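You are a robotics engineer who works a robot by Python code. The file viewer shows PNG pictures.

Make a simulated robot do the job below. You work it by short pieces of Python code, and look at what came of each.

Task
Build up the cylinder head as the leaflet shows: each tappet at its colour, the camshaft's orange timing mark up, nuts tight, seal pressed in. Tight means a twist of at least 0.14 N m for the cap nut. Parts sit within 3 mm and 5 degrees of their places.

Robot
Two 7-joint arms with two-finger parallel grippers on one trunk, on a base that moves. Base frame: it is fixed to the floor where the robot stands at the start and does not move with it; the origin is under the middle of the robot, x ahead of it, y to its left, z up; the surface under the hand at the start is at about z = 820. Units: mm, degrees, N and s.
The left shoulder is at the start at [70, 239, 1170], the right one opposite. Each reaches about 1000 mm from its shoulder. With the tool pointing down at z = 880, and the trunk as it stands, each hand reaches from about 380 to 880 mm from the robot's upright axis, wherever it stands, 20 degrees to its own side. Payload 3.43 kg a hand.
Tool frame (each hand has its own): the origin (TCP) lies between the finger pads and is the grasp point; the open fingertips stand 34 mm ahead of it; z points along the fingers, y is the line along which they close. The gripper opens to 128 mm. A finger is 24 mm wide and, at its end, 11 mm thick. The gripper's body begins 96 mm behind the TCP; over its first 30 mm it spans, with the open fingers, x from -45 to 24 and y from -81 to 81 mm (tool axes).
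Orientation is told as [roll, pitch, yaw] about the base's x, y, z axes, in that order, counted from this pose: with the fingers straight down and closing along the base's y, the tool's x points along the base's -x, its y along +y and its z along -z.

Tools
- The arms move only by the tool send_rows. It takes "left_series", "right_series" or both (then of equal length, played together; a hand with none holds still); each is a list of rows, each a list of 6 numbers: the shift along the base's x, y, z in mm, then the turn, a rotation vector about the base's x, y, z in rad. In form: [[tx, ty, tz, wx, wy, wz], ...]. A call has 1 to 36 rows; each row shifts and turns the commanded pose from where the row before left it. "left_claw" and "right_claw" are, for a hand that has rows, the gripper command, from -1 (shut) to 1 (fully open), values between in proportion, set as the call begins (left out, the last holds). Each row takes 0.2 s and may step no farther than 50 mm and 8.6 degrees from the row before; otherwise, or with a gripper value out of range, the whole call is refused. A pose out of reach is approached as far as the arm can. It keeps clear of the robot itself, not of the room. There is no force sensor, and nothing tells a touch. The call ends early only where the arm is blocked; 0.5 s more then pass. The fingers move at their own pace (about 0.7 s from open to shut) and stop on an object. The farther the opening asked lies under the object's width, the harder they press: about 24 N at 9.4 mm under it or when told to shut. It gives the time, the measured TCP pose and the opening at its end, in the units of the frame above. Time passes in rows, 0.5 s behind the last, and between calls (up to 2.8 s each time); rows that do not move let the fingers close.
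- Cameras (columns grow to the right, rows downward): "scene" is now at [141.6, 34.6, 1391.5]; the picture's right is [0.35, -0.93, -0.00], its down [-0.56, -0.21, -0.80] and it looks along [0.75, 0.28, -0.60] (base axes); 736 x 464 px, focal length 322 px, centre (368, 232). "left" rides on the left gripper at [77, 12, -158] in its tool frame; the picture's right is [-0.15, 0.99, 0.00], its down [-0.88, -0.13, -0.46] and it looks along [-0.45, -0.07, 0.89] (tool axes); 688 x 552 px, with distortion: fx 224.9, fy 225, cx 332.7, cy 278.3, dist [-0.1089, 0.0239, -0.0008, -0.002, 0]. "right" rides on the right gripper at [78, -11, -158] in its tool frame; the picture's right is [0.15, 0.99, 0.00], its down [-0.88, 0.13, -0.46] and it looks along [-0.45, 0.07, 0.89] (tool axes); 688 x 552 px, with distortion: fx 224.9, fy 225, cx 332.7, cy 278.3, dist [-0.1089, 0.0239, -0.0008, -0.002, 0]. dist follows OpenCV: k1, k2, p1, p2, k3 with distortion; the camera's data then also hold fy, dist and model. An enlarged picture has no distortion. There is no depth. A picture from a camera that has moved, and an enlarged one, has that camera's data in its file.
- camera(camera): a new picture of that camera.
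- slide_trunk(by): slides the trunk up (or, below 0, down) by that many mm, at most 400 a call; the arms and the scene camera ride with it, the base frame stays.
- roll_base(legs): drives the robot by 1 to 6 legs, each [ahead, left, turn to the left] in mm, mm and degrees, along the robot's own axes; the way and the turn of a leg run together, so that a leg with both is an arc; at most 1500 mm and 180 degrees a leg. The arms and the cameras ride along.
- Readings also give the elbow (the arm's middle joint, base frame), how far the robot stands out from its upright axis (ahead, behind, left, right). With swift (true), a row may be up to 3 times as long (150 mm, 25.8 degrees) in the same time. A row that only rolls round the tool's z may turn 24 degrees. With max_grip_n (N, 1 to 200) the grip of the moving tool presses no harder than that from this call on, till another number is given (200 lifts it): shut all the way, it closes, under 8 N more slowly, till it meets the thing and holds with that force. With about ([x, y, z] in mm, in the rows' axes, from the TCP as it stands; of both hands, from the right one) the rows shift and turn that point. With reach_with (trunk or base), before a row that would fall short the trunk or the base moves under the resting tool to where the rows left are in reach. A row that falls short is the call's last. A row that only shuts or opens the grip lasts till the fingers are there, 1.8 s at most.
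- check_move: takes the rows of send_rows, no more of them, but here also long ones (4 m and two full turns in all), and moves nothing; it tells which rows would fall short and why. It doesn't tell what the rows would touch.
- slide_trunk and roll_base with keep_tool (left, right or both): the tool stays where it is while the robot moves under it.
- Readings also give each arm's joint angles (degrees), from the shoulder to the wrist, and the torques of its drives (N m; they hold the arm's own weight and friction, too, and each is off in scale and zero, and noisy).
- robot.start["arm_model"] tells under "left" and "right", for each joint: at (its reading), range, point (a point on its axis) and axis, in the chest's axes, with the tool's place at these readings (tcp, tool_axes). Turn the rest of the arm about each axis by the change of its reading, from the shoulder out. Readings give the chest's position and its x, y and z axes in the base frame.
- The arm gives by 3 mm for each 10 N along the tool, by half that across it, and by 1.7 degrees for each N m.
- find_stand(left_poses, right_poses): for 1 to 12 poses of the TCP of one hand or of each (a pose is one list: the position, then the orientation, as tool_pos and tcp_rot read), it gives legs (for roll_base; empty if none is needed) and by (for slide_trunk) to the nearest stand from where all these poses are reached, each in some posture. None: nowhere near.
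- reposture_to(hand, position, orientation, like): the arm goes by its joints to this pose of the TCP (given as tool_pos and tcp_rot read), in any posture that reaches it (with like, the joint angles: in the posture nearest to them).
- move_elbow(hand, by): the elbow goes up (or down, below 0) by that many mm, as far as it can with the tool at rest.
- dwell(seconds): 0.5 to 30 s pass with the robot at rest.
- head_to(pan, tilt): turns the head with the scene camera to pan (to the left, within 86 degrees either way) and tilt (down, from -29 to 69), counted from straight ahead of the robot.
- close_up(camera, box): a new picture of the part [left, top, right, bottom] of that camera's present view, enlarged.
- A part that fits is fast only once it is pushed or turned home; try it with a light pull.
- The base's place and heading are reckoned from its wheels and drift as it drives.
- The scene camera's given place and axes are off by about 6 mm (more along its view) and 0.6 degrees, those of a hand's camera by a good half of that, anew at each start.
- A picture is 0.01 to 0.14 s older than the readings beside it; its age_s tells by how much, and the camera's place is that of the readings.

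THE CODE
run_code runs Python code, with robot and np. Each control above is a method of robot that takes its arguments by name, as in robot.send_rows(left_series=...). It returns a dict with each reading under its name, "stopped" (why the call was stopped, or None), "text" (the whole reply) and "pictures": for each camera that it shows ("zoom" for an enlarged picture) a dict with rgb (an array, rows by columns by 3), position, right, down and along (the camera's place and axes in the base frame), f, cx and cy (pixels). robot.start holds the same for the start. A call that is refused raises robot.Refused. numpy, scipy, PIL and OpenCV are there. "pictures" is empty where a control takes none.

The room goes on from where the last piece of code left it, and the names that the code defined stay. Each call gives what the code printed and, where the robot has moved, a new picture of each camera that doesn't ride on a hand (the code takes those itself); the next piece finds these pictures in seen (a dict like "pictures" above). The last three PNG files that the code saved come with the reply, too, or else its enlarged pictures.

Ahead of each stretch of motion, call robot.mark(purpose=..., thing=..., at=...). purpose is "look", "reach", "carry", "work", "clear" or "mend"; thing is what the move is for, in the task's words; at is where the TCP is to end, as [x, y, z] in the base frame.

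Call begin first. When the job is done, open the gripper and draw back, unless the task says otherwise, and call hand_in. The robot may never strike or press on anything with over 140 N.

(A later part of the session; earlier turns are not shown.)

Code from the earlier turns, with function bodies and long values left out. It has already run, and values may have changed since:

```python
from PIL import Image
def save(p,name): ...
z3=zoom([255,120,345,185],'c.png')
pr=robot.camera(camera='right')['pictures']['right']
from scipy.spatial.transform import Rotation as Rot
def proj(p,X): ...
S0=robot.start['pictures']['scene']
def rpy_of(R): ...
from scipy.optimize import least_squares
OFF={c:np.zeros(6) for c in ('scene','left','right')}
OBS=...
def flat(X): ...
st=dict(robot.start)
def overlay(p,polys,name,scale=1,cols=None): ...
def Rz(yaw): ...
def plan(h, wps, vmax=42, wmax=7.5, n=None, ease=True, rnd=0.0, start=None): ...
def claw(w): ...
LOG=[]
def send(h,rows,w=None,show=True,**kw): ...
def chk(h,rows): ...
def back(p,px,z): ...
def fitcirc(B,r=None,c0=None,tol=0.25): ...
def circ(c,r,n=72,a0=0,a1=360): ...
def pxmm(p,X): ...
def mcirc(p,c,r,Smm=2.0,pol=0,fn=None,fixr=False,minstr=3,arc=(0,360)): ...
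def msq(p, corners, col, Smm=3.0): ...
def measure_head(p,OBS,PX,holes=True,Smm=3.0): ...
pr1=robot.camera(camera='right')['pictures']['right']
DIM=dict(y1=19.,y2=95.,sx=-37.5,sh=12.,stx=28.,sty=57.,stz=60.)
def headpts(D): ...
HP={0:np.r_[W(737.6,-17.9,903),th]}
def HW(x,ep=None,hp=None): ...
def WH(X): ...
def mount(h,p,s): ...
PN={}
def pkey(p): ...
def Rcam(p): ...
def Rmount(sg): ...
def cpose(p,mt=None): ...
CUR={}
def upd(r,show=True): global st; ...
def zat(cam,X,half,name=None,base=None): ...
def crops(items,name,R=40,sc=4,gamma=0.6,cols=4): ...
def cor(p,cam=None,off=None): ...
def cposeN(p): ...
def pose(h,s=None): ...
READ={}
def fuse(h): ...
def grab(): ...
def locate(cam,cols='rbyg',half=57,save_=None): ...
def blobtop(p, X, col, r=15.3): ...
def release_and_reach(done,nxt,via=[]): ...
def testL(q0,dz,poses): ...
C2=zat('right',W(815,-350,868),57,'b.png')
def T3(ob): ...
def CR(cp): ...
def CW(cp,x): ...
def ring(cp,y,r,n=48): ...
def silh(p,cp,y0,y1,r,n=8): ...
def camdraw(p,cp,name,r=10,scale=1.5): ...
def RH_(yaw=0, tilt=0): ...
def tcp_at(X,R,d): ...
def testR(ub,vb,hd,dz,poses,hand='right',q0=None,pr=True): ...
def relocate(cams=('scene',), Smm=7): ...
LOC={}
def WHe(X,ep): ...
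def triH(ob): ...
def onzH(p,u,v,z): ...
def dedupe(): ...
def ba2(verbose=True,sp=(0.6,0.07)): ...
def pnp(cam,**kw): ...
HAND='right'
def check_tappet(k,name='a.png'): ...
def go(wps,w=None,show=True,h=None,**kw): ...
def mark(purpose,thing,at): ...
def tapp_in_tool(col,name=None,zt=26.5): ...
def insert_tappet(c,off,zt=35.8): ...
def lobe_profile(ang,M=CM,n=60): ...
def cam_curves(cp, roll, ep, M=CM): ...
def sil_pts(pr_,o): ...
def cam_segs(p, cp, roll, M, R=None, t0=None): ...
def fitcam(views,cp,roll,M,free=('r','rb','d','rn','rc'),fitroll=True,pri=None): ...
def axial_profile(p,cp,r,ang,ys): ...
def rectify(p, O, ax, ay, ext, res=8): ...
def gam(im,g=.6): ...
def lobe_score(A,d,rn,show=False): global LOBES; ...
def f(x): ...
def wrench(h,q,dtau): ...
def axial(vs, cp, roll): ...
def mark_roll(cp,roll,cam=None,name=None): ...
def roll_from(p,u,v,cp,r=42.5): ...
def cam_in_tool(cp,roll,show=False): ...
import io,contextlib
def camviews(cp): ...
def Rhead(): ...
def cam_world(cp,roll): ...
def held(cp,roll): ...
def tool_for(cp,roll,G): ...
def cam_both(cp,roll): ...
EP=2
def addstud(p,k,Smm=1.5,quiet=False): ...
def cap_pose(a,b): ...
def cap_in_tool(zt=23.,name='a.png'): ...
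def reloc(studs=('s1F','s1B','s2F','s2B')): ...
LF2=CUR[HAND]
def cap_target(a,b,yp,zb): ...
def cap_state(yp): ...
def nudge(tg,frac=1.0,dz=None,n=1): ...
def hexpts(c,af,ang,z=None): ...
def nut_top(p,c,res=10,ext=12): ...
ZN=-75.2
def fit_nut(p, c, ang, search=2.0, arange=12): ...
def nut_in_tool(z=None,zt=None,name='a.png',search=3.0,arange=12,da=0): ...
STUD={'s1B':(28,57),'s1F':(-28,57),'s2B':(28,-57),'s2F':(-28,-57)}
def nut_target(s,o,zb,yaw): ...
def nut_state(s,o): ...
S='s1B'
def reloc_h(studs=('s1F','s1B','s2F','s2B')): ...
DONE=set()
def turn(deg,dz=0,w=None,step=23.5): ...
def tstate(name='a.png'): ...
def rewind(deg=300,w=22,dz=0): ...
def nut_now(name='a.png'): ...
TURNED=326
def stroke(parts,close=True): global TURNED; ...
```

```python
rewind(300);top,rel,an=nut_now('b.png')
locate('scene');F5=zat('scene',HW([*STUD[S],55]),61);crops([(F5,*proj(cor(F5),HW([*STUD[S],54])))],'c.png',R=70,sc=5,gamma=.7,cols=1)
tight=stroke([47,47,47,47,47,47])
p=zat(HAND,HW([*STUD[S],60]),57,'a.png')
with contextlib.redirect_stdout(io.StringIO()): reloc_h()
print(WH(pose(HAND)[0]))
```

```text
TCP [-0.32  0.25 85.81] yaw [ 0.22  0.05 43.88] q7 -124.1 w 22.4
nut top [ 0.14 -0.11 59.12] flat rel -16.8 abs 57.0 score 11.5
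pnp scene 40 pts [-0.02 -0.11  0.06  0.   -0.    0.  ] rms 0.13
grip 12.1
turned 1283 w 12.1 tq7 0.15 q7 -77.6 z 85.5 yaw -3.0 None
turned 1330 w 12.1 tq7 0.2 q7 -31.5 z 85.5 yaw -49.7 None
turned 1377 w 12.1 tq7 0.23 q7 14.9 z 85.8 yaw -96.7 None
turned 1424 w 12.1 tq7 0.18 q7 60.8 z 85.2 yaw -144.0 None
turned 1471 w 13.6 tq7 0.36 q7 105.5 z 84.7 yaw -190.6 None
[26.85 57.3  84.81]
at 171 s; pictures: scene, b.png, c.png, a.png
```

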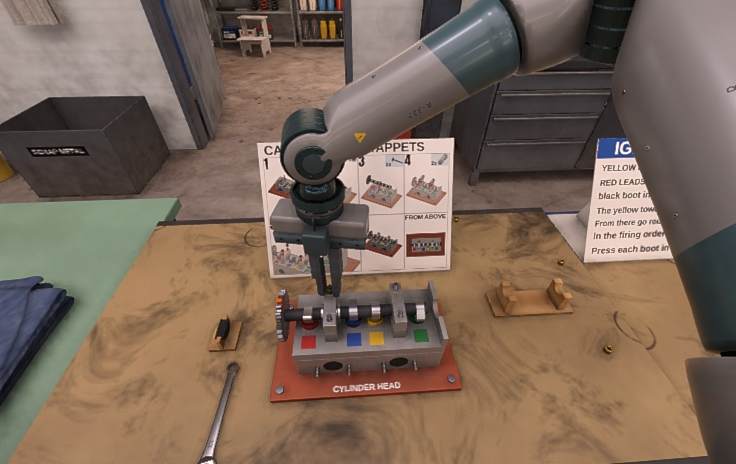

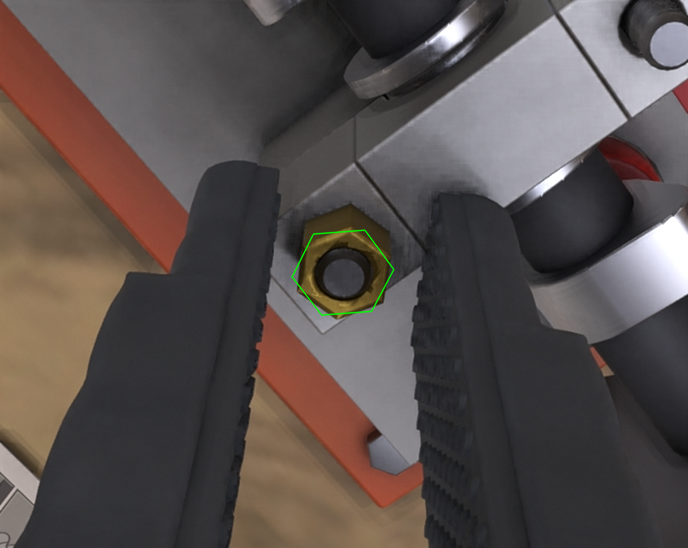

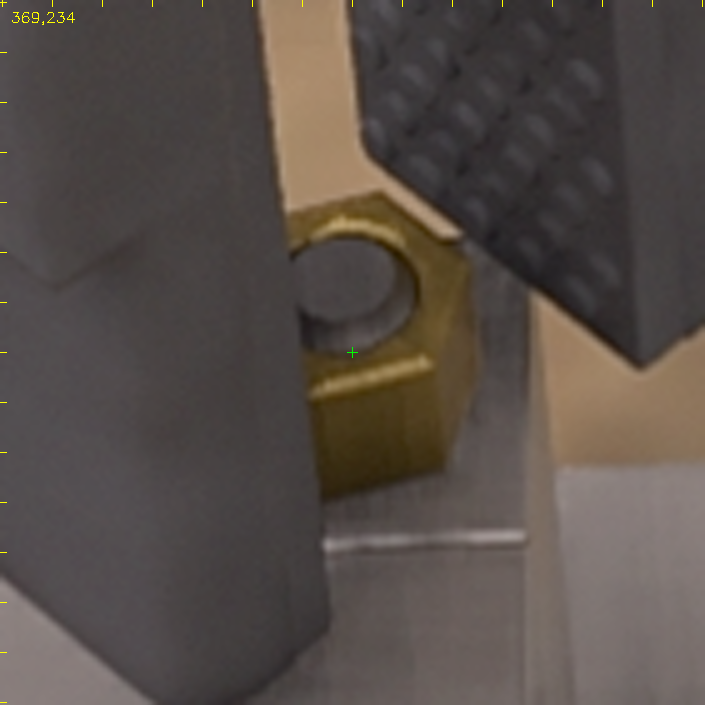

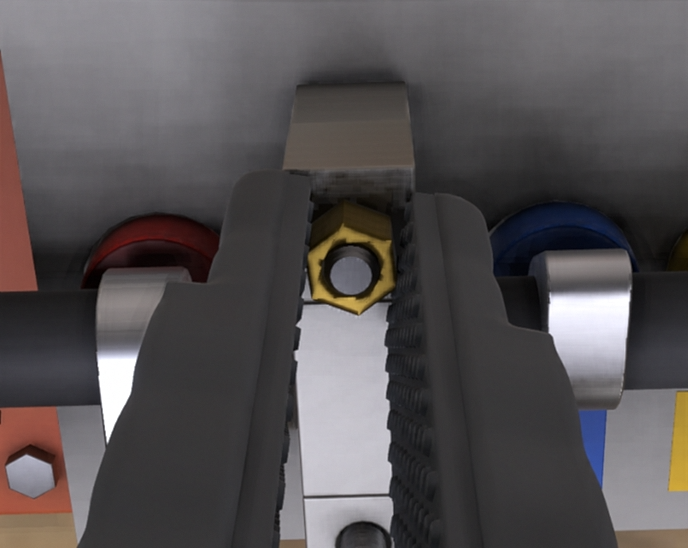

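```python
def nut_angle(name=None):
    with contextlib.redirect_stdout(io.StringIO()): reloc_h()
    p=zat(HAND,HW([*STUD[S],59]),57);res=12;im=rectify(p,np.r_[STUD[S],58.6],[1,0,0],[0,1,0],11,res)
    return gam(im,.7)
free=[L['right_joint torques'][6] for L in LOG[-45:] if 11.9<L['right_width']<12.6 and L['t']>126];print(np.mean(free),np.std(free),len(free))
tiles=[nut_angle()];y0=-191.1
for d in (13,30,3,3,3,3):
    turn(d);y0-=d;t,R=pose(HAND);print(d,'w',st['right_width'],'tq7',st['right_joint torques'][6],'lag',round((rpy_of(R)[2]-HP[EP][3]-y0+180)%360-180,2),'q7',st['right_joint angles'][6]);tiles.append(nut_angle())
tiles.append(tiles[0]*0);Image.fromarray(np.vstack([np.hstack(tiles[:4]),np.hstack(tiles[4:])])).save('a.png')
```

```text
0.2026923076923077 0.060736359171782654 26
13 w 14.2 tq7 0.27 lag 0.43 q7 117.8
30 w 12.2 tq7 0.34 lag 0.36 q7 146.1
3 w 12.7 tq7 0.57 lag 0.76 q7 148.8
3 w 12.9 tq7 0.48 lag 0.91 q7 151.4
3 w 12.9 tq7 0.54 lag 0.48 q7 154.4
3 w 13.2 tq7 0.56 lag 0.85 q7 156.8
at 176 s; pictures: scene, a.png
```

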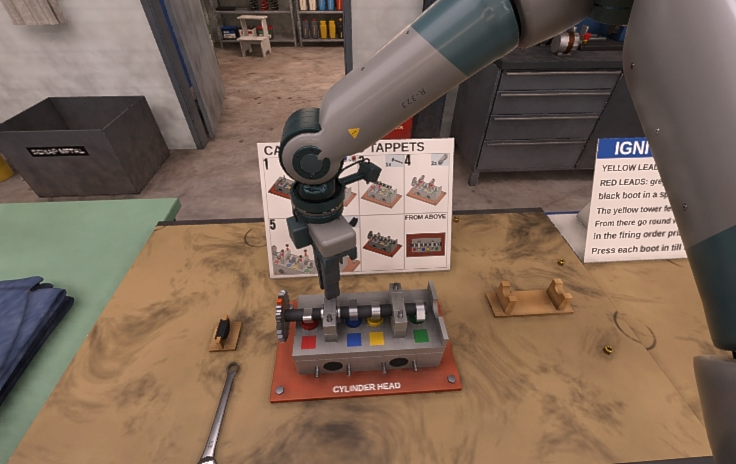

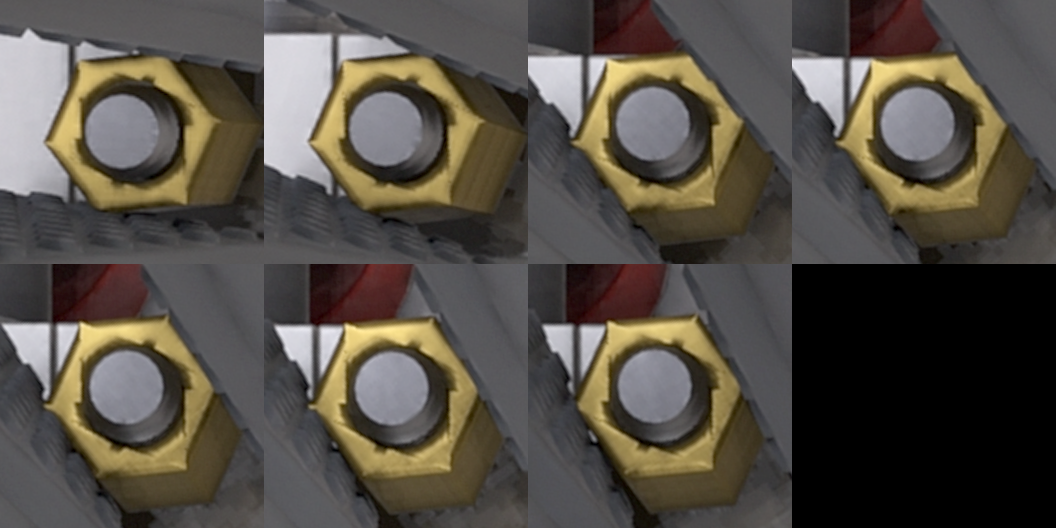

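```python
DONE.add('s1B')
print('top right',triH([(S0,338,123),(CUR['scene'],453,137.5)]))
print('bottom right',onzH(CUR['scene'],450,269,-85))
print('foot corner',onzH(LF2,165,198,-83),'wedge corner',onzH(LF2,80,205,-83),onzH(LF2,135,335,-83))
for z in (100,150,180): print(z,onzH(C2,528,417,-83) if z==100 else '')
save(pr1,'a.png')
def clearance(T,R):
    # nearest approach of a coarse hand model to the leaflet's face and edge
    pts=[]
    for x in np.linspace(-45,24,5):
        for y in np.linspace(-81,81,9):
            for z in (-96,-126,-160): pts.append((x,y,z))
    for x in (60,90,115):
        for y in (-35,15):
            for z in (-140,-170,-200): pts.append((x,y,z))
    for a in np.linspace(0,6.28,12):
        for z in (-180,-240,-290): pts.append((55*np.cos(a),55*np.sin(a),z))
    Pp=WH(T+np.array(pts)@R.T);s=np.linspace(0,1,40)[:,None,None];yy=np.linspace(-211,0,30)[None,:,None]
    Lf=(np.array([183,0,-85])*(1-s)+np.array([303,0,180])*s+yy*np.array([0,1,0])).reshape(-1,3)
    return np.min(np.linalg.norm(Pp[:,None]-Lf[None],axis=2))
for yw in (-93.5,-153.5,-213.5,-273.5): print(yw,clearance(HW([354.8,-278.3,-49.2]),RH_(yw)))
```

```text
top right (array([ 368.48, -230.06,  160.54]), [2.52, 2.52])
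bottom right [ 178.74 -216.72  -85.  ]
foot corner [ 365.09 -214.07  -83.  ] wedge corner [ 351.12 -125.92  -83.  ] [ 192.21 -134.34  -83.  ]
100 [ 365.02 -213.88  -83.  ]
150 
180 
-93.5 31.359835286404827
-153.5 16.159843536315176
-213.5 31.972473612403185
-273.5 18.045582125768195
at 176 s; pictures: a.png
```

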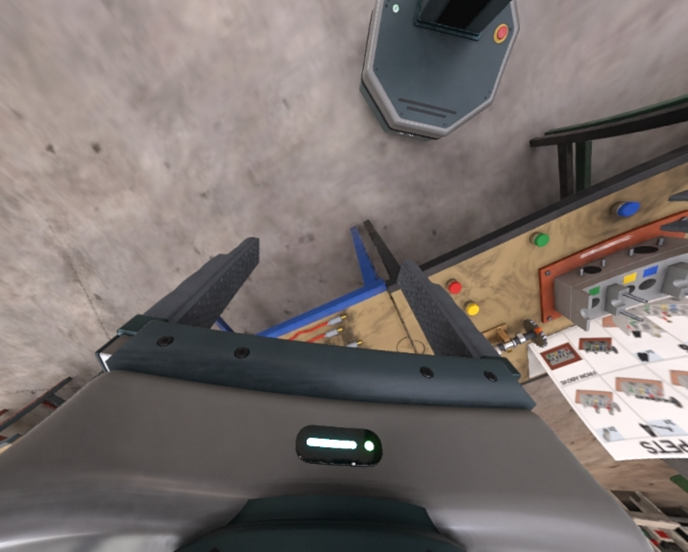

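```python
TRz=zat('scene',HW([330,-220,170]),61)
crops([(S0,338,123),(pr,535,420),(pr1,620,459),(CUR['scene'],453,138)],'a.png',R=20,sc=6,gamma=1);save(TRz,'b.png');save(z3,'c.png')
```

```text
at 176 s; pictures: a.png, b.png, c.png
```

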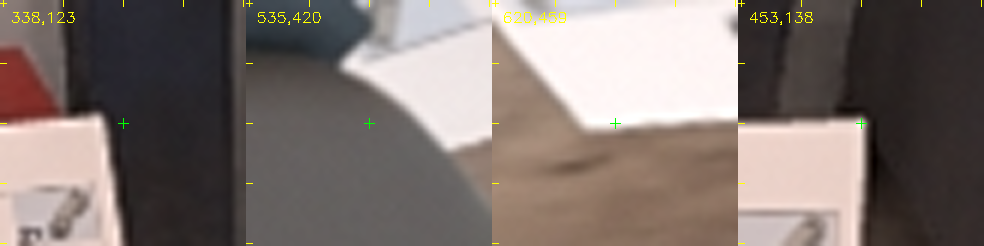

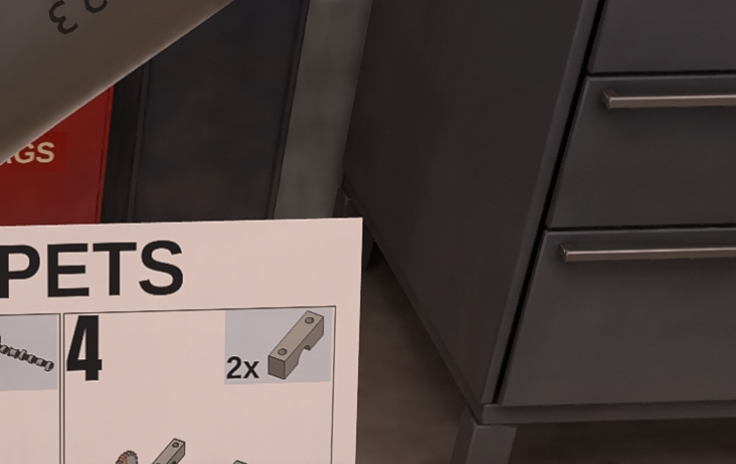

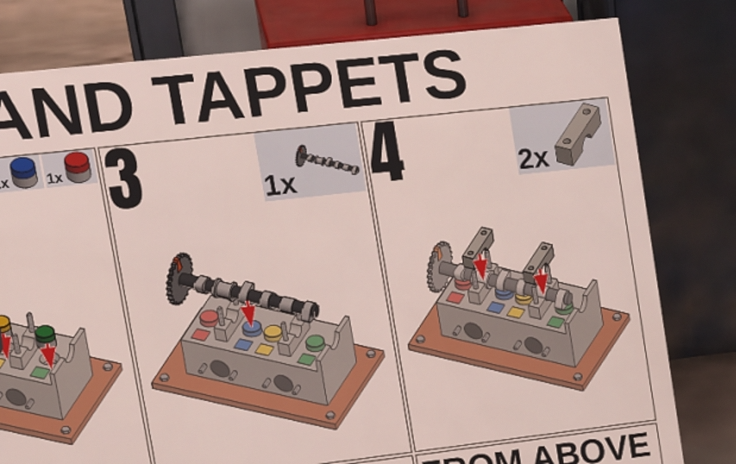

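```python
z3['cam']='scene';TR,res=triH([(z3,619,18),(TRz,362,217),(pr1,614.5,460)]);print(TR,res)
BR=np.array([179,-215,-85.])
def handpts():
    pts=[]
    for x in np.linspace(-45,24,6):
        for y in np.linspace(-81,81,13):
            for z in (-96,-111,-126,-145,-160): pts.append((x,y,z))
    for x in (50,70,90,115):
        for y in (-40,-12,15):
            for z in (-140,-170,-200): pts.append((x,y,z))
    for a in np.linspace(0,6.28,24):
        for z in (-170,-190,-210,-230,-260,-290): pts.append((55*np.cos(a),55*np.sin(a),z))
    for x in (-12,12):
        for y in (-40,40):
            for z in (34,0,-30,-60,-90): pts.append((x,y,z))
    return np.array(pts)
HPTS=handpts()
def clearance(T,R):
    Pp=WH(T+HPTS@R.T);e=TR-BR;e[1]=0;L=np.linalg.norm(e);e/=L;d=Pp-BR;s=np.clip(d@e,0,L);y=np.clip(Pp[:,1],min(TR[1],BR[1]),215)
    C=BR+s[:,None]*e;C[:,1]=y;D=np.linalg.norm(Pp-C,axis=1);i=np.argmin(D);return round(D[i],1),HPTS[i]
for yw in (26.5,-93.5,-153.5,-213.5,-273.5): print(yw,[clearance(HW([354.8,-278.3,z]),RH_(yw)) for z in (-49.2,0,50)])
print(clearance(HW([165,-277,-49]),RH_(6)))
```

```text
[ 324.87 -214.81  178.59] [0.47, 0.03, 0.48]
26.5 [(np.float64(8.7), array([  24.,   81., -160.])), (np.float64(2.0), array([  24.,   81., -126.])), (np.float64(1.4), array([  -3.6,   81. , -126. ]))]
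-93.5 [(np.float64(8.4), array([  70.,  -40., -200.])), (np.float64(0.2), array([  90.,  -40., -170.])), (np.float64(11.8), array([ 115.,  -40., -140.]))]
-153.5 [(np.float64(5.6), array([ -31.2,  -81. , -160. ])), (np.float64(0.7), array([  -3.6,  -81. , -160. ])), (np.float64(0.3), array([  -3.6,  -81. , -111. ]))]
-213.5 [(np.float64(17.4), array([ -50.49,  -21.82, -230.  ])), (np.float64(17.7), array([ -50.49,  -21.82, -170.  ])), (np.float64(15.7), array([ -45. ,  -40.5, -126. ]))]
-273.5 [(np.float64(13.6), array([ -45.,   81., -145.])), (np.float64(13.6), array([-45.,  81., -96.])), (np.float64(15.3), array([-45.,  54., -96.]))]
(np.float64(22.0), array([-12.,  40.,  34.]))
at 176 s; pictures: none, as the robot has not moved
```

```python
def path_clear(rows):
    t,R=pose(HAND);out=[]
    for r in rows:
        t=t+r[:3];R=Rot.from_rotvec(r[3:]).as_matrix()@R;out.append(float(clearance(t,R)[0]))
    return out
t,R=pose(HAND);up=np.r_[t[:2],HP[EP][2]+118]
mark('clear','cap nut',up);send(HAND,[[0]*6],w=30,show=False)
g=HW([LOC['nutD'][0],LOC['nutD'][1],-85.2+1.2+34]);mark('reach','cap nut',g)
wps=[(up,None),(HW([110,-200,122]),RH_(-235)),(HW([280,-330,105]),RH_(-220)),(HW([350,-315,40]),RH_(-213.5)),(HW([355,-296,-12]),None)]
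print(path_clear(plan(HAND,wps,rnd=.6)))
go(wps,rnd=.6)
F5=zat('scene',TR*0+HW(TR),90,'b.png');print(WH(st['right_elbow']))
p=zat(HAND,HW(LOC['nutD']),57);c,an,sc=fit_nut(p,np.r_[LOC['nutD'][:2],ZN],-3.5,3,12);print(c,an,sc);overlay(p,[HW(hexpts(c,13,an))],'a.png')
```

```text
[171.7, 170.5, 160.2, 150.0, 139.7, 129.5, 119.3, 105.7, 79.7, 53.8, 43.1, 47.1, 41.2, 21.3, 20.5, 29.2, 31.3, 31.6]
right [1068.86  378.    892.8 ] [   0.11   -0.25 -178.11] read [1068.9  378.7  892.9] w 30.3 q [  95.   30. -118.   48.  -69.   74.   52.]
t 181.6 stopped None
[  35.44 -369.47  304.39]
[ 354.58 -278.91  -75.2 ] 1.1001810182414706 14.43237590789795
at 182 s; pictures: scene, b.png, a.png
```

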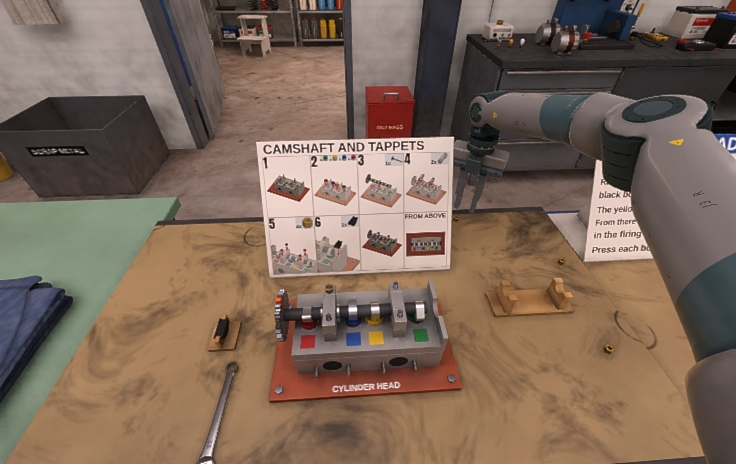

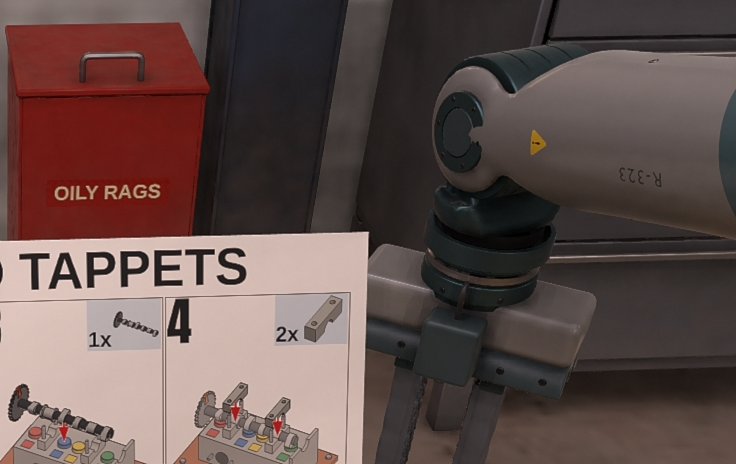

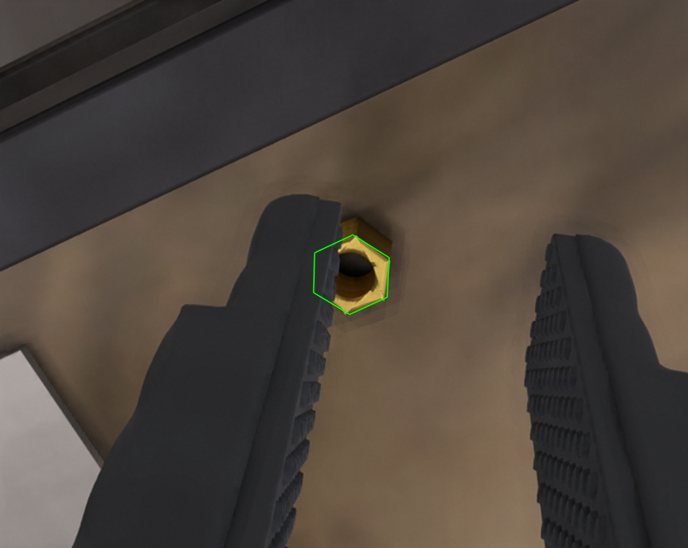

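```python
g=HW([c[0],c[1],-85.2+1.6+34])
go([(g+[0,0,24],RH_(-213.5)),(g,None)],vmax=20,rnd=.3)
c,o,rel,sc=nut_in_tool(z=ZN);F5=zat('scene',HW(TR),90,'b.png')
```

```text
right [1055.86  390.26  854.46] [  -0.12    0.28 -178.21] read [1056.5  390.8  854.9] w 30.3 q [  92.   29. -119.   49.  -70.   71.   54.]
t 182.9 stopped None
nut [ 353.71 -279.3   -75.2 ] in tool [ 0.43 -0.07 25.15] flat rel 3.3 score 20.6
at 183 s; pictures: scene, a.png, b.png
```

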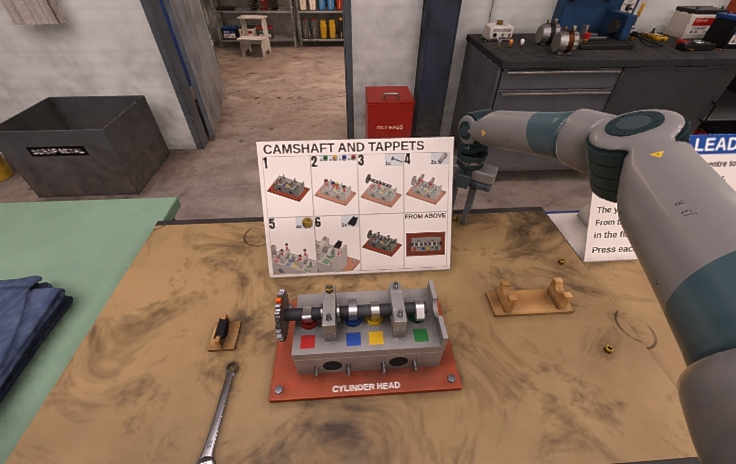

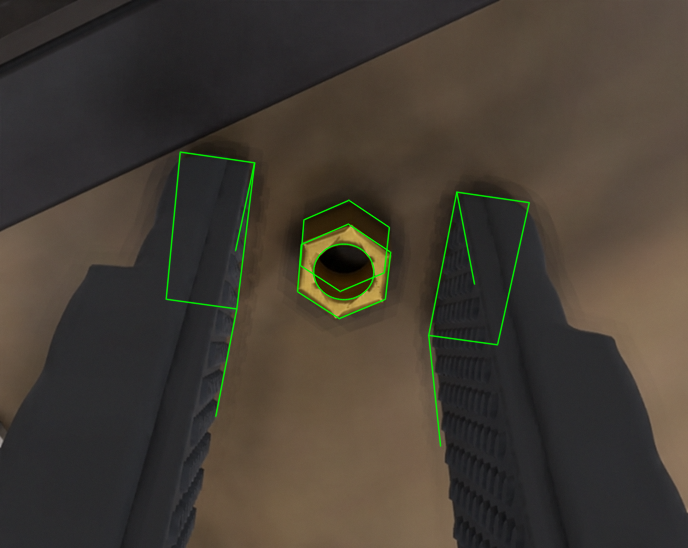

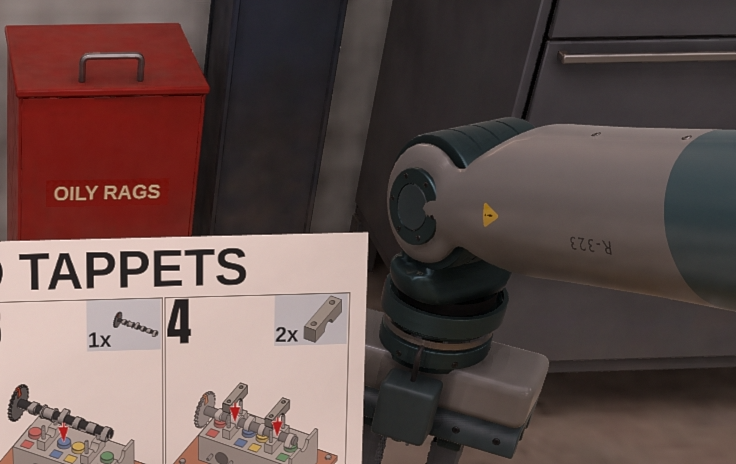

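```python
def grip_nut(o,dz):
    t,R=pose(HAND);send(HAND,[[float(x) for x in np.r_[R@[o[0],o[1],dz],0,0,0]],[0]*6],w=0)
    c,o2,rel,sc=nut_in_tool(z=ZN,search=1.2,arange=0);return np.array([o2[0],0,o[2]-dz*.5+.5*(o2[2]-o[2])])
def yaw_path(pts,y0,y1):
    # waypoints with the hand's yaw spread evenly along the way
    t,R=pose(HAND);P_=np.array([t]+list(pts));L=np.r_[0,np.cumsum(np.linalg.norm(np.diff(P_,axis=0),axis=1))];out=[]
    for i in range(1,len(P_)):
        for f in (.5,1):
            s=L[i-1]+f*(L[i]-L[i-1]);out.append((P_[i-1]+f*(P_[i]-P_[i-1]),RH_(y0+(y1-y0)*s/L[-1])))
    return out
o=grip_nut(o,-.5);ZTN=o[2];print(o)
S='s1F';YAW0=84;mark('carry','cap nut',HW([*STUD[S],49+ZTN+10]))
t,R=pose(HAND);go([(t+[0,0,22],None),(HW([350,-315,20]),None),(HW([325,-345,85]),RH_(-203))],rnd=.5,show=False)
hv=nut_target(S,o,64.5,YAW0)
wps=yaw_path([HW([200,-330,122]),HW([40,-120,126]),hv[0]+[0,0,20],hv[0]],-203,YAW0)
rows=plan(HAND,wps,wmax=8.4,rnd=.8,n=36);print(len(rows),np.degrees(np.abs(np.array(rows)[:,5])).max(),min(path_clear(rows)))
```

```text
right [1057.    390.81  854.63] [  -0.07    0.22 -178.21] read [1057.  391.  855.] w 12.3 q [  92.   29. -119.   48.  -70.   71.   54.]
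t 183.7 stopped None
nut [ 354.46 -279.32  -75.2 ] in tool [-0.07  0.02 25.31] flat rel 10.0 score 16.7
[-0.07  0.   25.48]
36 8.301704092604012 43.8
at 185 s; pictures: scene, a.png
```

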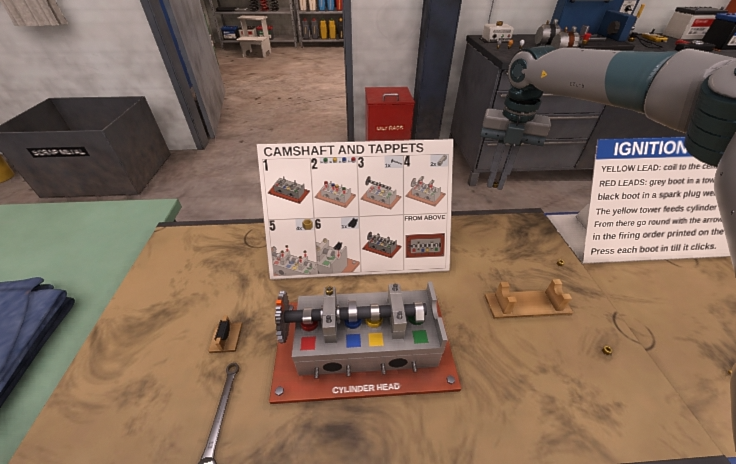

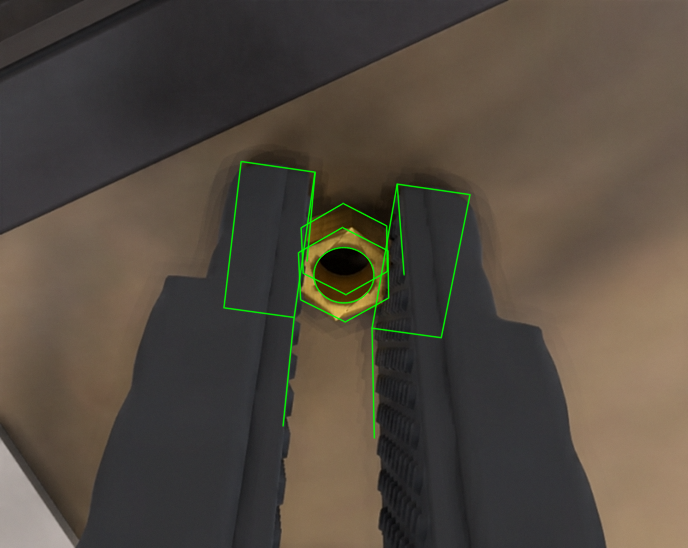

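```python
if 'every row' in chk(HAND,rows):
    send(HAND,rows);reloc_h();c,o2,rel,sc=nut_in_tool(zt=ZTN,search=.6,arange=0);e=nut_state(S,o)
```

```text
every row is in reach
right [ 551.01  442.79 1003.78] [  0.28  -0.39 119.4 ] read [ 551.1  443.1 1003.8] w 12.3 q [ 102.   17.  -94.  122.  -80.   83. -155.]
t 193.1 stopped None
pnp right 17 pts [ 0.05  0.93 -0.23  0.03 -0.03 -0.02] rms 0.14
nut [-27.51  56.96  74.37] in tool [ 0.44 -0.16 25.48] flat rel 0.1 score 13.7
nut underside [ 0.36  0.54 64.37] [ 0.24 -0.36 83.94] q7 -154.7 tq7 0.16 w 12.3
at 193 s; pictures: scene, a.png
```

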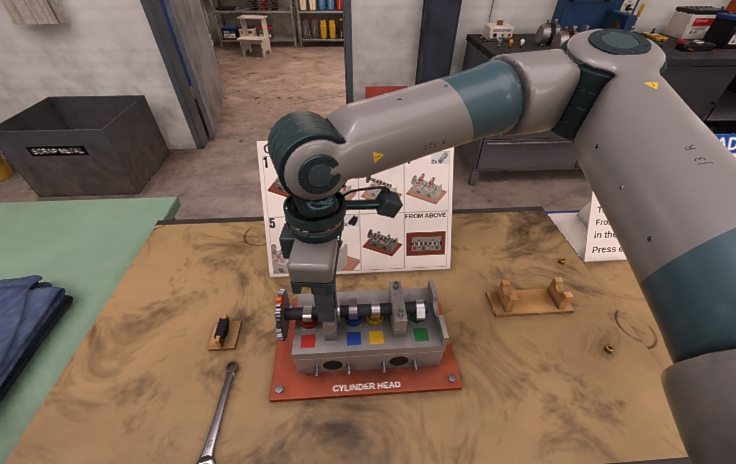

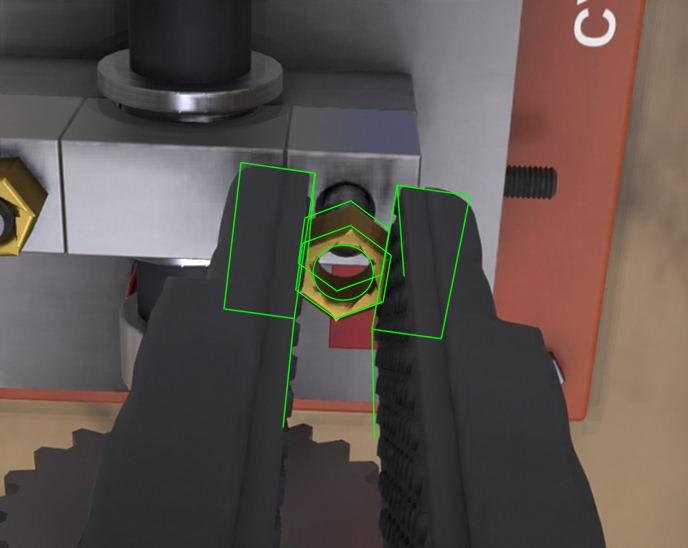

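```python
def set_on(S,o,YAW0):
    m=nudge(nut_target(S,o,62.5,YAW0),.8);send(HAND,plan(HAND,[m],n=1),show=False);reloc_h();e=nut_state(S,o)
    if np.hypot(*e[:2])>1.3:
        m=nudge(nut_target(S,o,62.3,YAW0),.8);send(HAND,plan(HAND,[m],n=1),show=False);reloc_h();e=nut_state(S,o)
        if np.hypot(*e[:2])>1.3: return None
    t,R=pose(HAND);g=nudge(nut_target(S,o,51,YAW0),.9);m=(np.r_[g[0][:2],t[2]-.7],g[1])
    send(HAND,plan(HAND,[m],n=1)+plan(HAND,[g],n=3,start=m),show=False);reloc_h();e=nut_state(S,o)
    nut_in_tool(zt=ZTN,search=.6,arange=0);return e
o[0]=.25;e=set_on(S,o,YAW0)
```

```text
pnp right 17 pts [-0.69  0.4   0.66 -0.01 -0.07 -0.01] rms 0.13
nut underside [ 0.06  0.14 62.61] [-0.28  0.17 84.09] q7 -154.3 tq7 0.18 w 12.3
pnp right 17 pts [-0.78  0.94 -0.3   0.02 -0.09  0.03] rms 0.16
nut underside [-0.03 -0.17 53.39] [-0.29  0.23 84.09] q7 -154.0 tq7 0.21 w 12.3
nut [-27.92  56.78  63.38] in tool [ 0.33 -0.17 25.48] flat rel 1.1 score 16.3
at 195 s; pictures: scene, a.png
```

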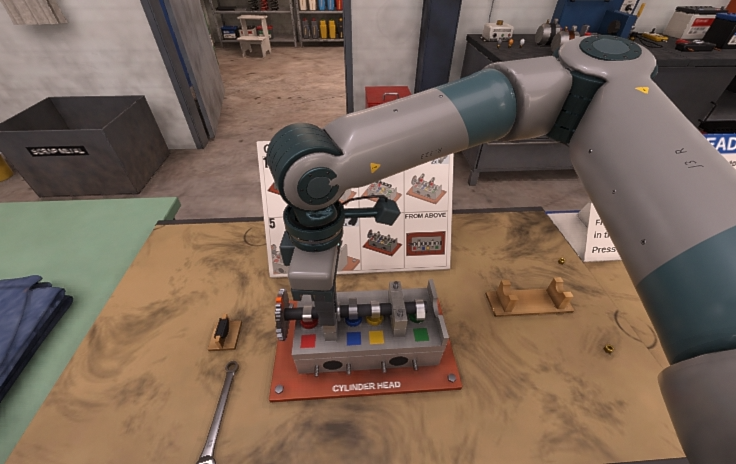

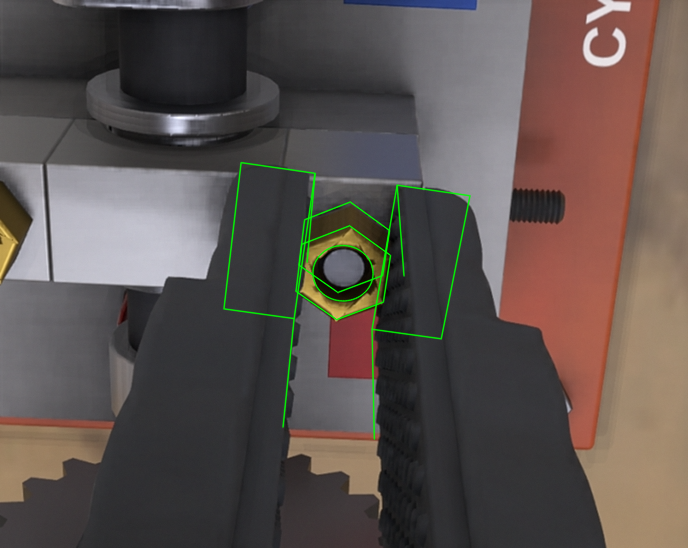

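```python
def screw(first):
    global TURNED
    mark('work','cap nut',HW([*STUD[S],49+ZTN+10]));w0=st['right_width'];TURNED=0
    def part(d):
        global TURNED
        turn(d);TURNED+=d;print('turned',TURNED,'w',st['right_width'],'tq7',st['right_joint torques'][6],'q7',st['right_joint angles'][6],'z',round(WH(pose(HAND)[0])[2],1),st['stopped'])
        if st['stopped'] or 'out of reach' in st['text']: print(st['text']);raise RuntimeError
        return st['right_width']>w0+.45
    if part(first): return 'early'
    for i in range(4):
        rewind(300,dz=-.7 if i==0 else 0);top,rel,an=nut_now(None)
        if abs(top[2]-(63.5-TURNED/360*1.25))>1.3: print('unexpected height');return 'check'
        send(HAND,[[0]*6],w=0,show=False);w0=st['right_width']
        if w0>12.8: print('not on the flats',w0);return 'check'
        if i<3:
            if part(300): return 'early'
        else:
            if part(1438-TURNED): return 'tight'
            while st['right_joint angles'][6]<158:
                if part(11): return 'tight'
    return 'not yet'
print(screw(318));p=zat(HAND,HW([*STUD[S],60]),57,'a.png')
```

```text
turned 318 w 12.3 tq7 0.21 q7 156.4 z 88.3 None
TCP [-0.8   0.14 85.72] yaw [ 0.14  0.22 65.74] q7 -136.0 w 22.3
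nut top [-0.09  0.03 62.28] flat rel -5.3 abs 30.4 score 15.7
turned 618 w 12.4 tq7 0.15 q7 157.9 z 85.3 None
TCP [-0.91  0.97 85.11] yaw [ 0.13  0.28 66.18] q7 -136.4 w 22.3
nut top [-0.52  0.16 61.18] flat rel 0.0 abs 36.2 score 17.0
turned 918 w 12.2 tq7 0.21 q7 157.7 z 84.7 None
TCP [-0.38  0.75 85.5 ] yaw [ 0.24  0.14 66.19] q7 -136.5 w 22.3
nut top [-0.34  0.1  59.93] flat rel 2.3 abs 38.5 score 16.5
turned 1218 w 12.2 tq7 0.04 q7 157.5 z 85.1 None
TCP [-0.73  0.57 85.07] yaw [ 0.33  0.14 65.84] q7 -136.0 w 22.2
nut top [ 0.15 -0.05 59.35] flat rel -27.1 abs 8.7 score 14.5
turned 1438 w 12.0 tq7 0.12 q7 80.7 z 84.9 None
turned 1449 w 12.0 tq7 0.16 q7 91.3 z 84.9 None
turned 1460 w 12.4 tq7 0.45 q7 102.4 z 84.6 None
turned 1471 w 13.4 tq7 0.46 q7 112.7 z 85.4 None
tight
at 231 s; pictures: scene, a.png
```

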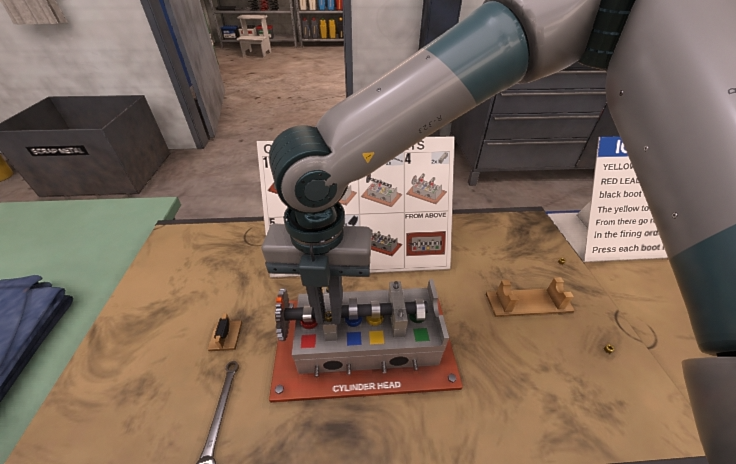

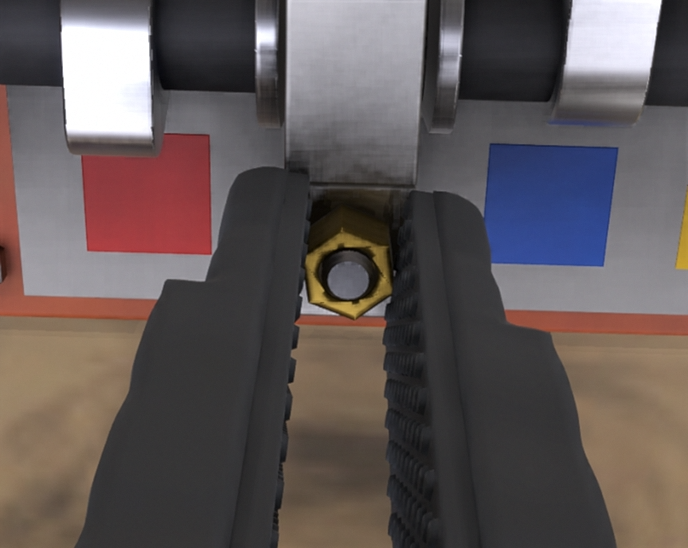

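```python
def to_nut(k,yaw,via):
    DONE.add(S);t,R=pose(HAND);up=np.r_[t[:2],HP[EP][2]+116];y0=rpy_of(R)[2]-HP[EP][3];y0=(y0+300)%360-300
    if st['right_joint angles'][6]>60 and y0>-100: y0-=360
    mark('clear','cap nut',up);send(HAND,[[0]*6],w=30,show=False)
    g=HW([LOC[k][0],LOC[k][1],-85.2+1.5+34]);mark('reach','cap nut',g)
    t,R=pose(HAND);pts=[up]+[HW(v) for v in via]+[g+[0,0,45]];wps=[(up,None)]+yaw_path(pts,y0,yaw)[2:]+[(g,None)]
    rows=plan(HAND,wps,rnd=.6,wmax=8.2);print(y0,len(rows),min(path_clear(rows)))
    go(wps,rnd=.6,wmax=8.2);return nut_in_tool(z=ZN)
c,o,rel,sc=to_nut('nutB',-54,[(60,-200,120),(150,-440,70)])
```

```text
-186.70086061533738 20 133.5
left [ 188.95  814.42 1129.5 ] [ 0.04  0.09 -4.37] read [ 188.5  814.5 1130.5] w 51.8 q [ -23.   96.   49.  117.  107. -110.  -12.]
right [1035.16  118.56  855.69] [ -0.25   0.07 -18.64] read [1035.4  118.   856.3] w 29.5 q [  98.   66. -117.   84.  -84.   71. -104.]
t 238.1 stopped None
nut [ 180.44 -490.37  -75.2 ] in tool [-2.68  0.36 26.38] flat rel 2.3 score 17.5
at 238 s; pictures: scene, a.png
```

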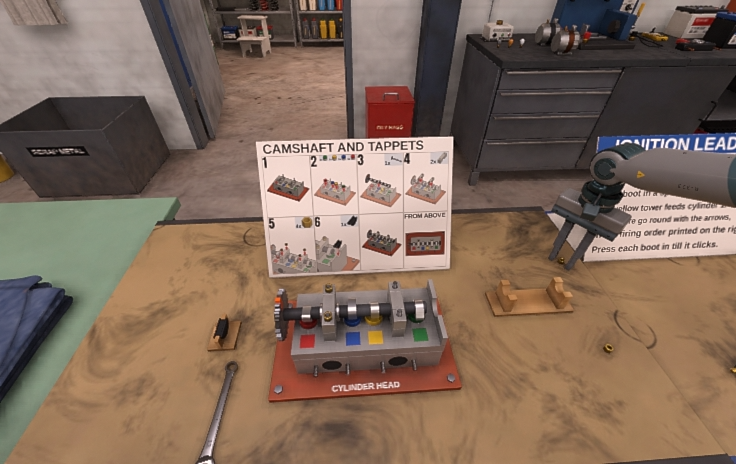

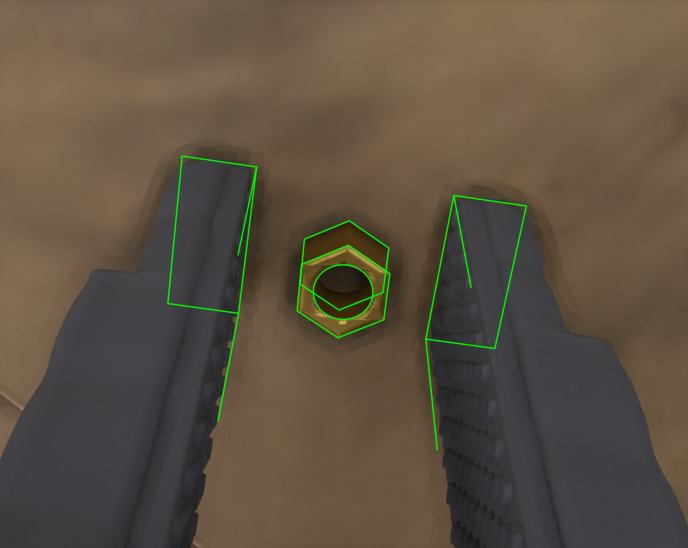

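```python
def centre_and_grip(o):
    if np.hypot(*o[:2])>1.0:
        t,R=pose(HAND);send(HAND,[[float(x) for x in np.r_[R@[o[0]*.9,o[1]*.9,(o[2]-25.9)*.7],0,0,0]]],show=False);c,o,rel,sc=nut_in_tool(z=ZN)
    return grip_nut(o*[.8,.8,1],(o[2]-25.9)*.7)
def carry_nut(S,o,y0,YAW0,via):
    mark('carry','cap nut',HW([*STUD[S],49+ZTN+10]));t,R=pose(HAND);hv=nut_target(S,o,64.5,YAW0)
    wps=[(t+[0,0,35],None)]+yaw_path([t+[0,0,36]]+[HW(v) for v in via]+[hv[0]+[0,0,20],hv[0]],y0,YAW0)[2:]
    rows=plan(HAND,wps,wmax=8.2,rnd=.7);print(len(rows),min(path_clear(rows)));go(wps,wmax=8.2,rnd=.7)
    reloc_h();c,o2,rel,sc=nut_in_tool(zt=ZTN,search=.6,arange=0);o=np.r_[(o[0]+o2[0])/2,0,o[2]];nut_state(S,o);return o
o=centre_and_grip(o);ZTN=o[2];print(o)
S='s2B';YAW0=76
o=carry_nut(S,o,-54,YAW0,[(150,-440,70),(70,-200,124)])
```

```text
nut [ 180.05 -491.21  -75.2 ] in tool [-0.31  0.55 25.62] flat rel 2.9 score 17.1
right [1037.68  117.54  855.7 ] [ -0.34   0.09 -18.64] read [1038.5  118.2  855.6] w 12.4 q [  98.   66. -117.   83.  -84.   71. -105.]
t 239.7 stopped None
nut [ 180.34 -491.24  -75.2 ] in tool [-0.62 -0.02 26.39] flat rel 3.7 score 13.0
[-0.62  0.   26.1 ]
19 141.4
left [ 187.75  815.8  1130.35] [ 0.03  0.   -4.36] read [ 186.9  815.9 1130.6] w 51.8 q [ -23.   96.   49.  117.  107. -110.  -12.]
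right [ 663.22  382.17 1004.35] [  0.21   0.19 111.49] read [ 663.4  382.7 1004.2] w 12.4 q [ 107.   34. -102.  124.  -80.   80. -163.]
t 245.0 stopped None
pnp right 21 pts [ 0.22  0.8   0.12 -0.01 -0.01 -0.03] rms 4.59
nut [ 28.74 -57.15  74.02] in tool [-0.03 -0.27 26.1 ] flat rel 1.2 score 11.1
nut underside [ 0.52  0.18 64.02] [ 0.19  0.17 76.06] q7 -163.1 tq7 0.11 w 12.4
at 245 s; pictures: scene, a.png
```

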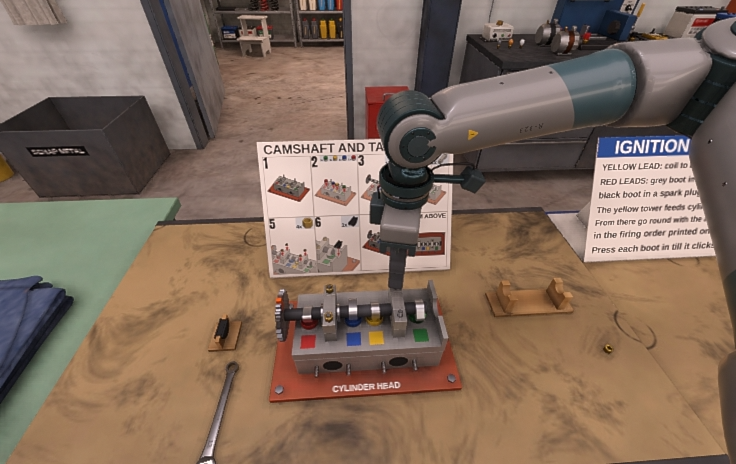

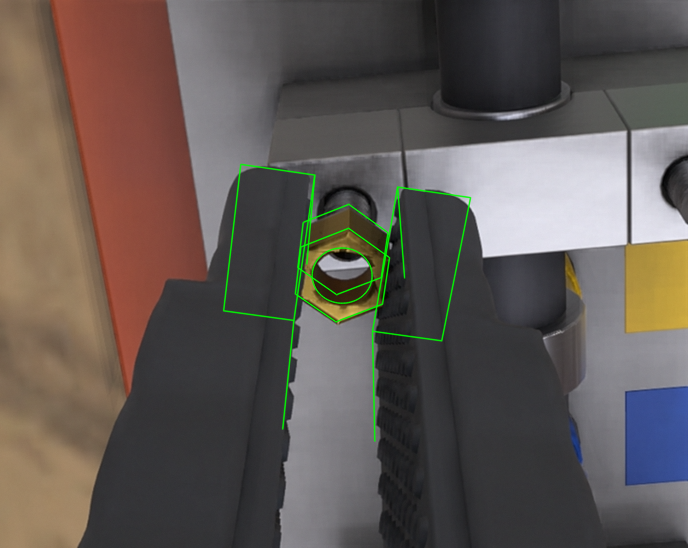

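```python
def pnp(cam,sp=(0.6,0.07)):
    k=pkey(CUR[cam]);H=headpts(DIM);m=READ.get(k,np.zeros(6));dropped=0
    for it in range(3):
        ob=[(n,o_) for n in OBS if n in H for o_ in OBS[n] if pkey(o_[0])==k]
        if not ob: print('pnp',cam,'nothing seen');return
        def f(x): return np.r_[np.concatenate([(proj(cor(p,off=OFF[cam]+x),HW(H[n]))-[u,v])/.6 for n,(p,u,v) in ob]),(x-m)/np.repeat(sp,3)]
        s=least_squares(f,PN.get(k,np.zeros(6)),loss='cauchy' if it==0 else 'soft_l1');PN[k]=s.x;r=np.linalg.norm(s.fun[:-6].reshape(-1,2),axis=1)*.6
        bad=[x for x,ri in zip(ob,r) if ri>2.0]
        for n,o_ in bad: OBS[n]=[x for x in OBS[n] if x is not o_];dropped+=1
        if not bad and it>0: break
    print('pnp',cam,len(ob),'pts',s.x-m,'rms',round(float(np.sqrt(np.mean(r**2))),2),'dropped',dropped)
pnp(HAND);nut_state(S,o);e=set_on(S,o,YAW0)
```

```text
pnp right 17 pts [ 0.23  0.87  0.13 -0.01 -0.01 -0.04] rms 0.25 dropped 4
nut underside [ 0.53  0.22 64.03] [ 0.18  0.17 76.06] q7 -163.1 tq7 0.11 w 12.4
pnp right 17 pts [ 0.25  0.98  0.2  -0.   -0.01 -0.03] rms 0.22 dropped 0
nut underside [ 0.36  0.44 63.6 ] [ 0.18  0.19 76.05] q7 -163.1 tq7 0.24 w 12.4
pnp right 17 pts [-0.18  0.61  0.68 -0.02 -0.05 -0.02] rms 0.25 dropped 0
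nut underside [-0.01 -0.1  53.78] [-0.42 -0.34 76.06] q7 -162.3 tq7 0.11 w 12.4
nut [ 28.08 -57.4   63.77] in tool [-0.1  -0.23 26.1 ] flat rel 1.6 score 15.0
at 247 s; pictures: scene, a.png
```

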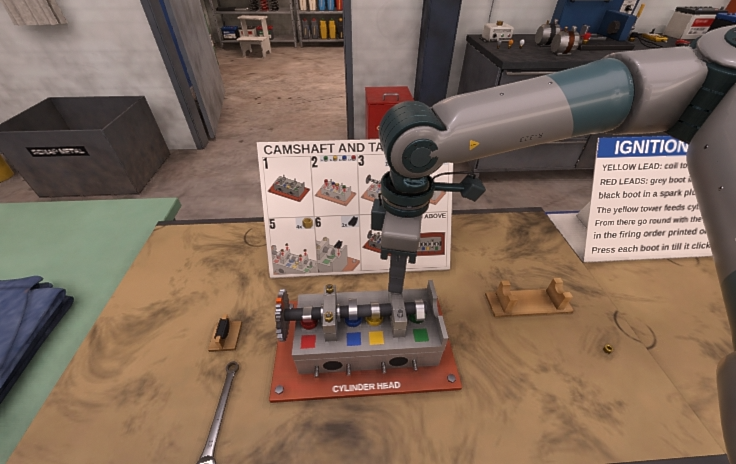

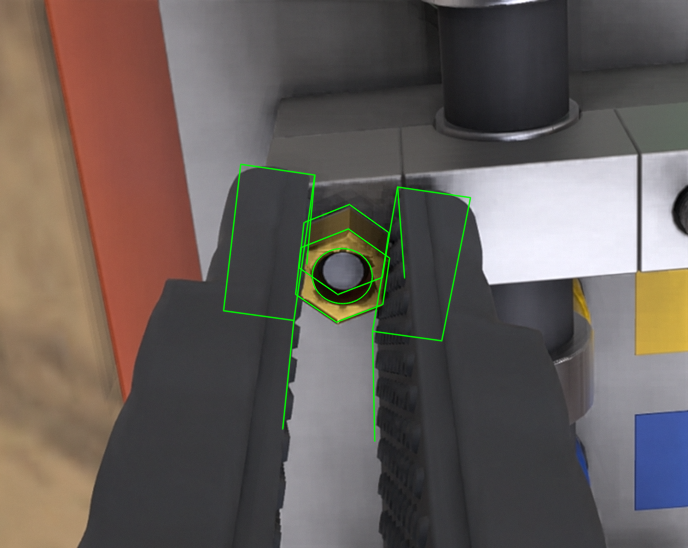

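```python
print(screw(322));p=zat(HAND,HW([*STUD[S],60]),57,'a.png')
```

```text
turned 322 w 12.4 tq7 0.3 q7 152.9 z 88.7 None
TCP [-0.79 -1.01 85.04] yaw [-0.01 -0.21 53.8 ] q7 -140.4 w 22.4
nut top [-0.27  0.15 61.93] flat rel 1.3 abs 25.1 score 15.8
turned 622 w 12.1 tq7 0.14 q7 154.3 z 84.2 None
TCP [-0.43 -0.59 85.29] yaw [-0.1  -0.26 54.02] q7 -140.6 w 22.3
nut top [ 0.03 -0.01 60.66] flat rel -1.2 abs 22.8 score 15.3
turned 922 w 12.4 tq7 0.14 q7 154.2 z 84.3 None
TCP [-0.06 -1.12 85.35] yaw [-0.03 -0.25 54.23] q7 -140.8 w 22.1
nut top [-0.01  0.   60.15] flat rel 12.2 abs 36.4 score 14.3
turned 1222 w 12.1 tq7 0.27 q7 154.1 z 84.0 None
TCP [-0.72 -1.02 85.62] yaw [-0.   -0.17 53.9 ] q7 -140.4 w 22.5
nut top [-0.36  0.2  58.78] flat rel 3.0 abs 26.9 score 14.0
turned 1438 w 12.2 tq7 0.26 q7 72.5 z 85.2 None
turned 1449 w 12.3 tq7 0.42 q7 83.4 z 85.4 None
turned 1460 w 13.1 tq7 0.42 q7 93.7 z 85.2 None
tight
at 282 s; pictures: scene, a.png
```

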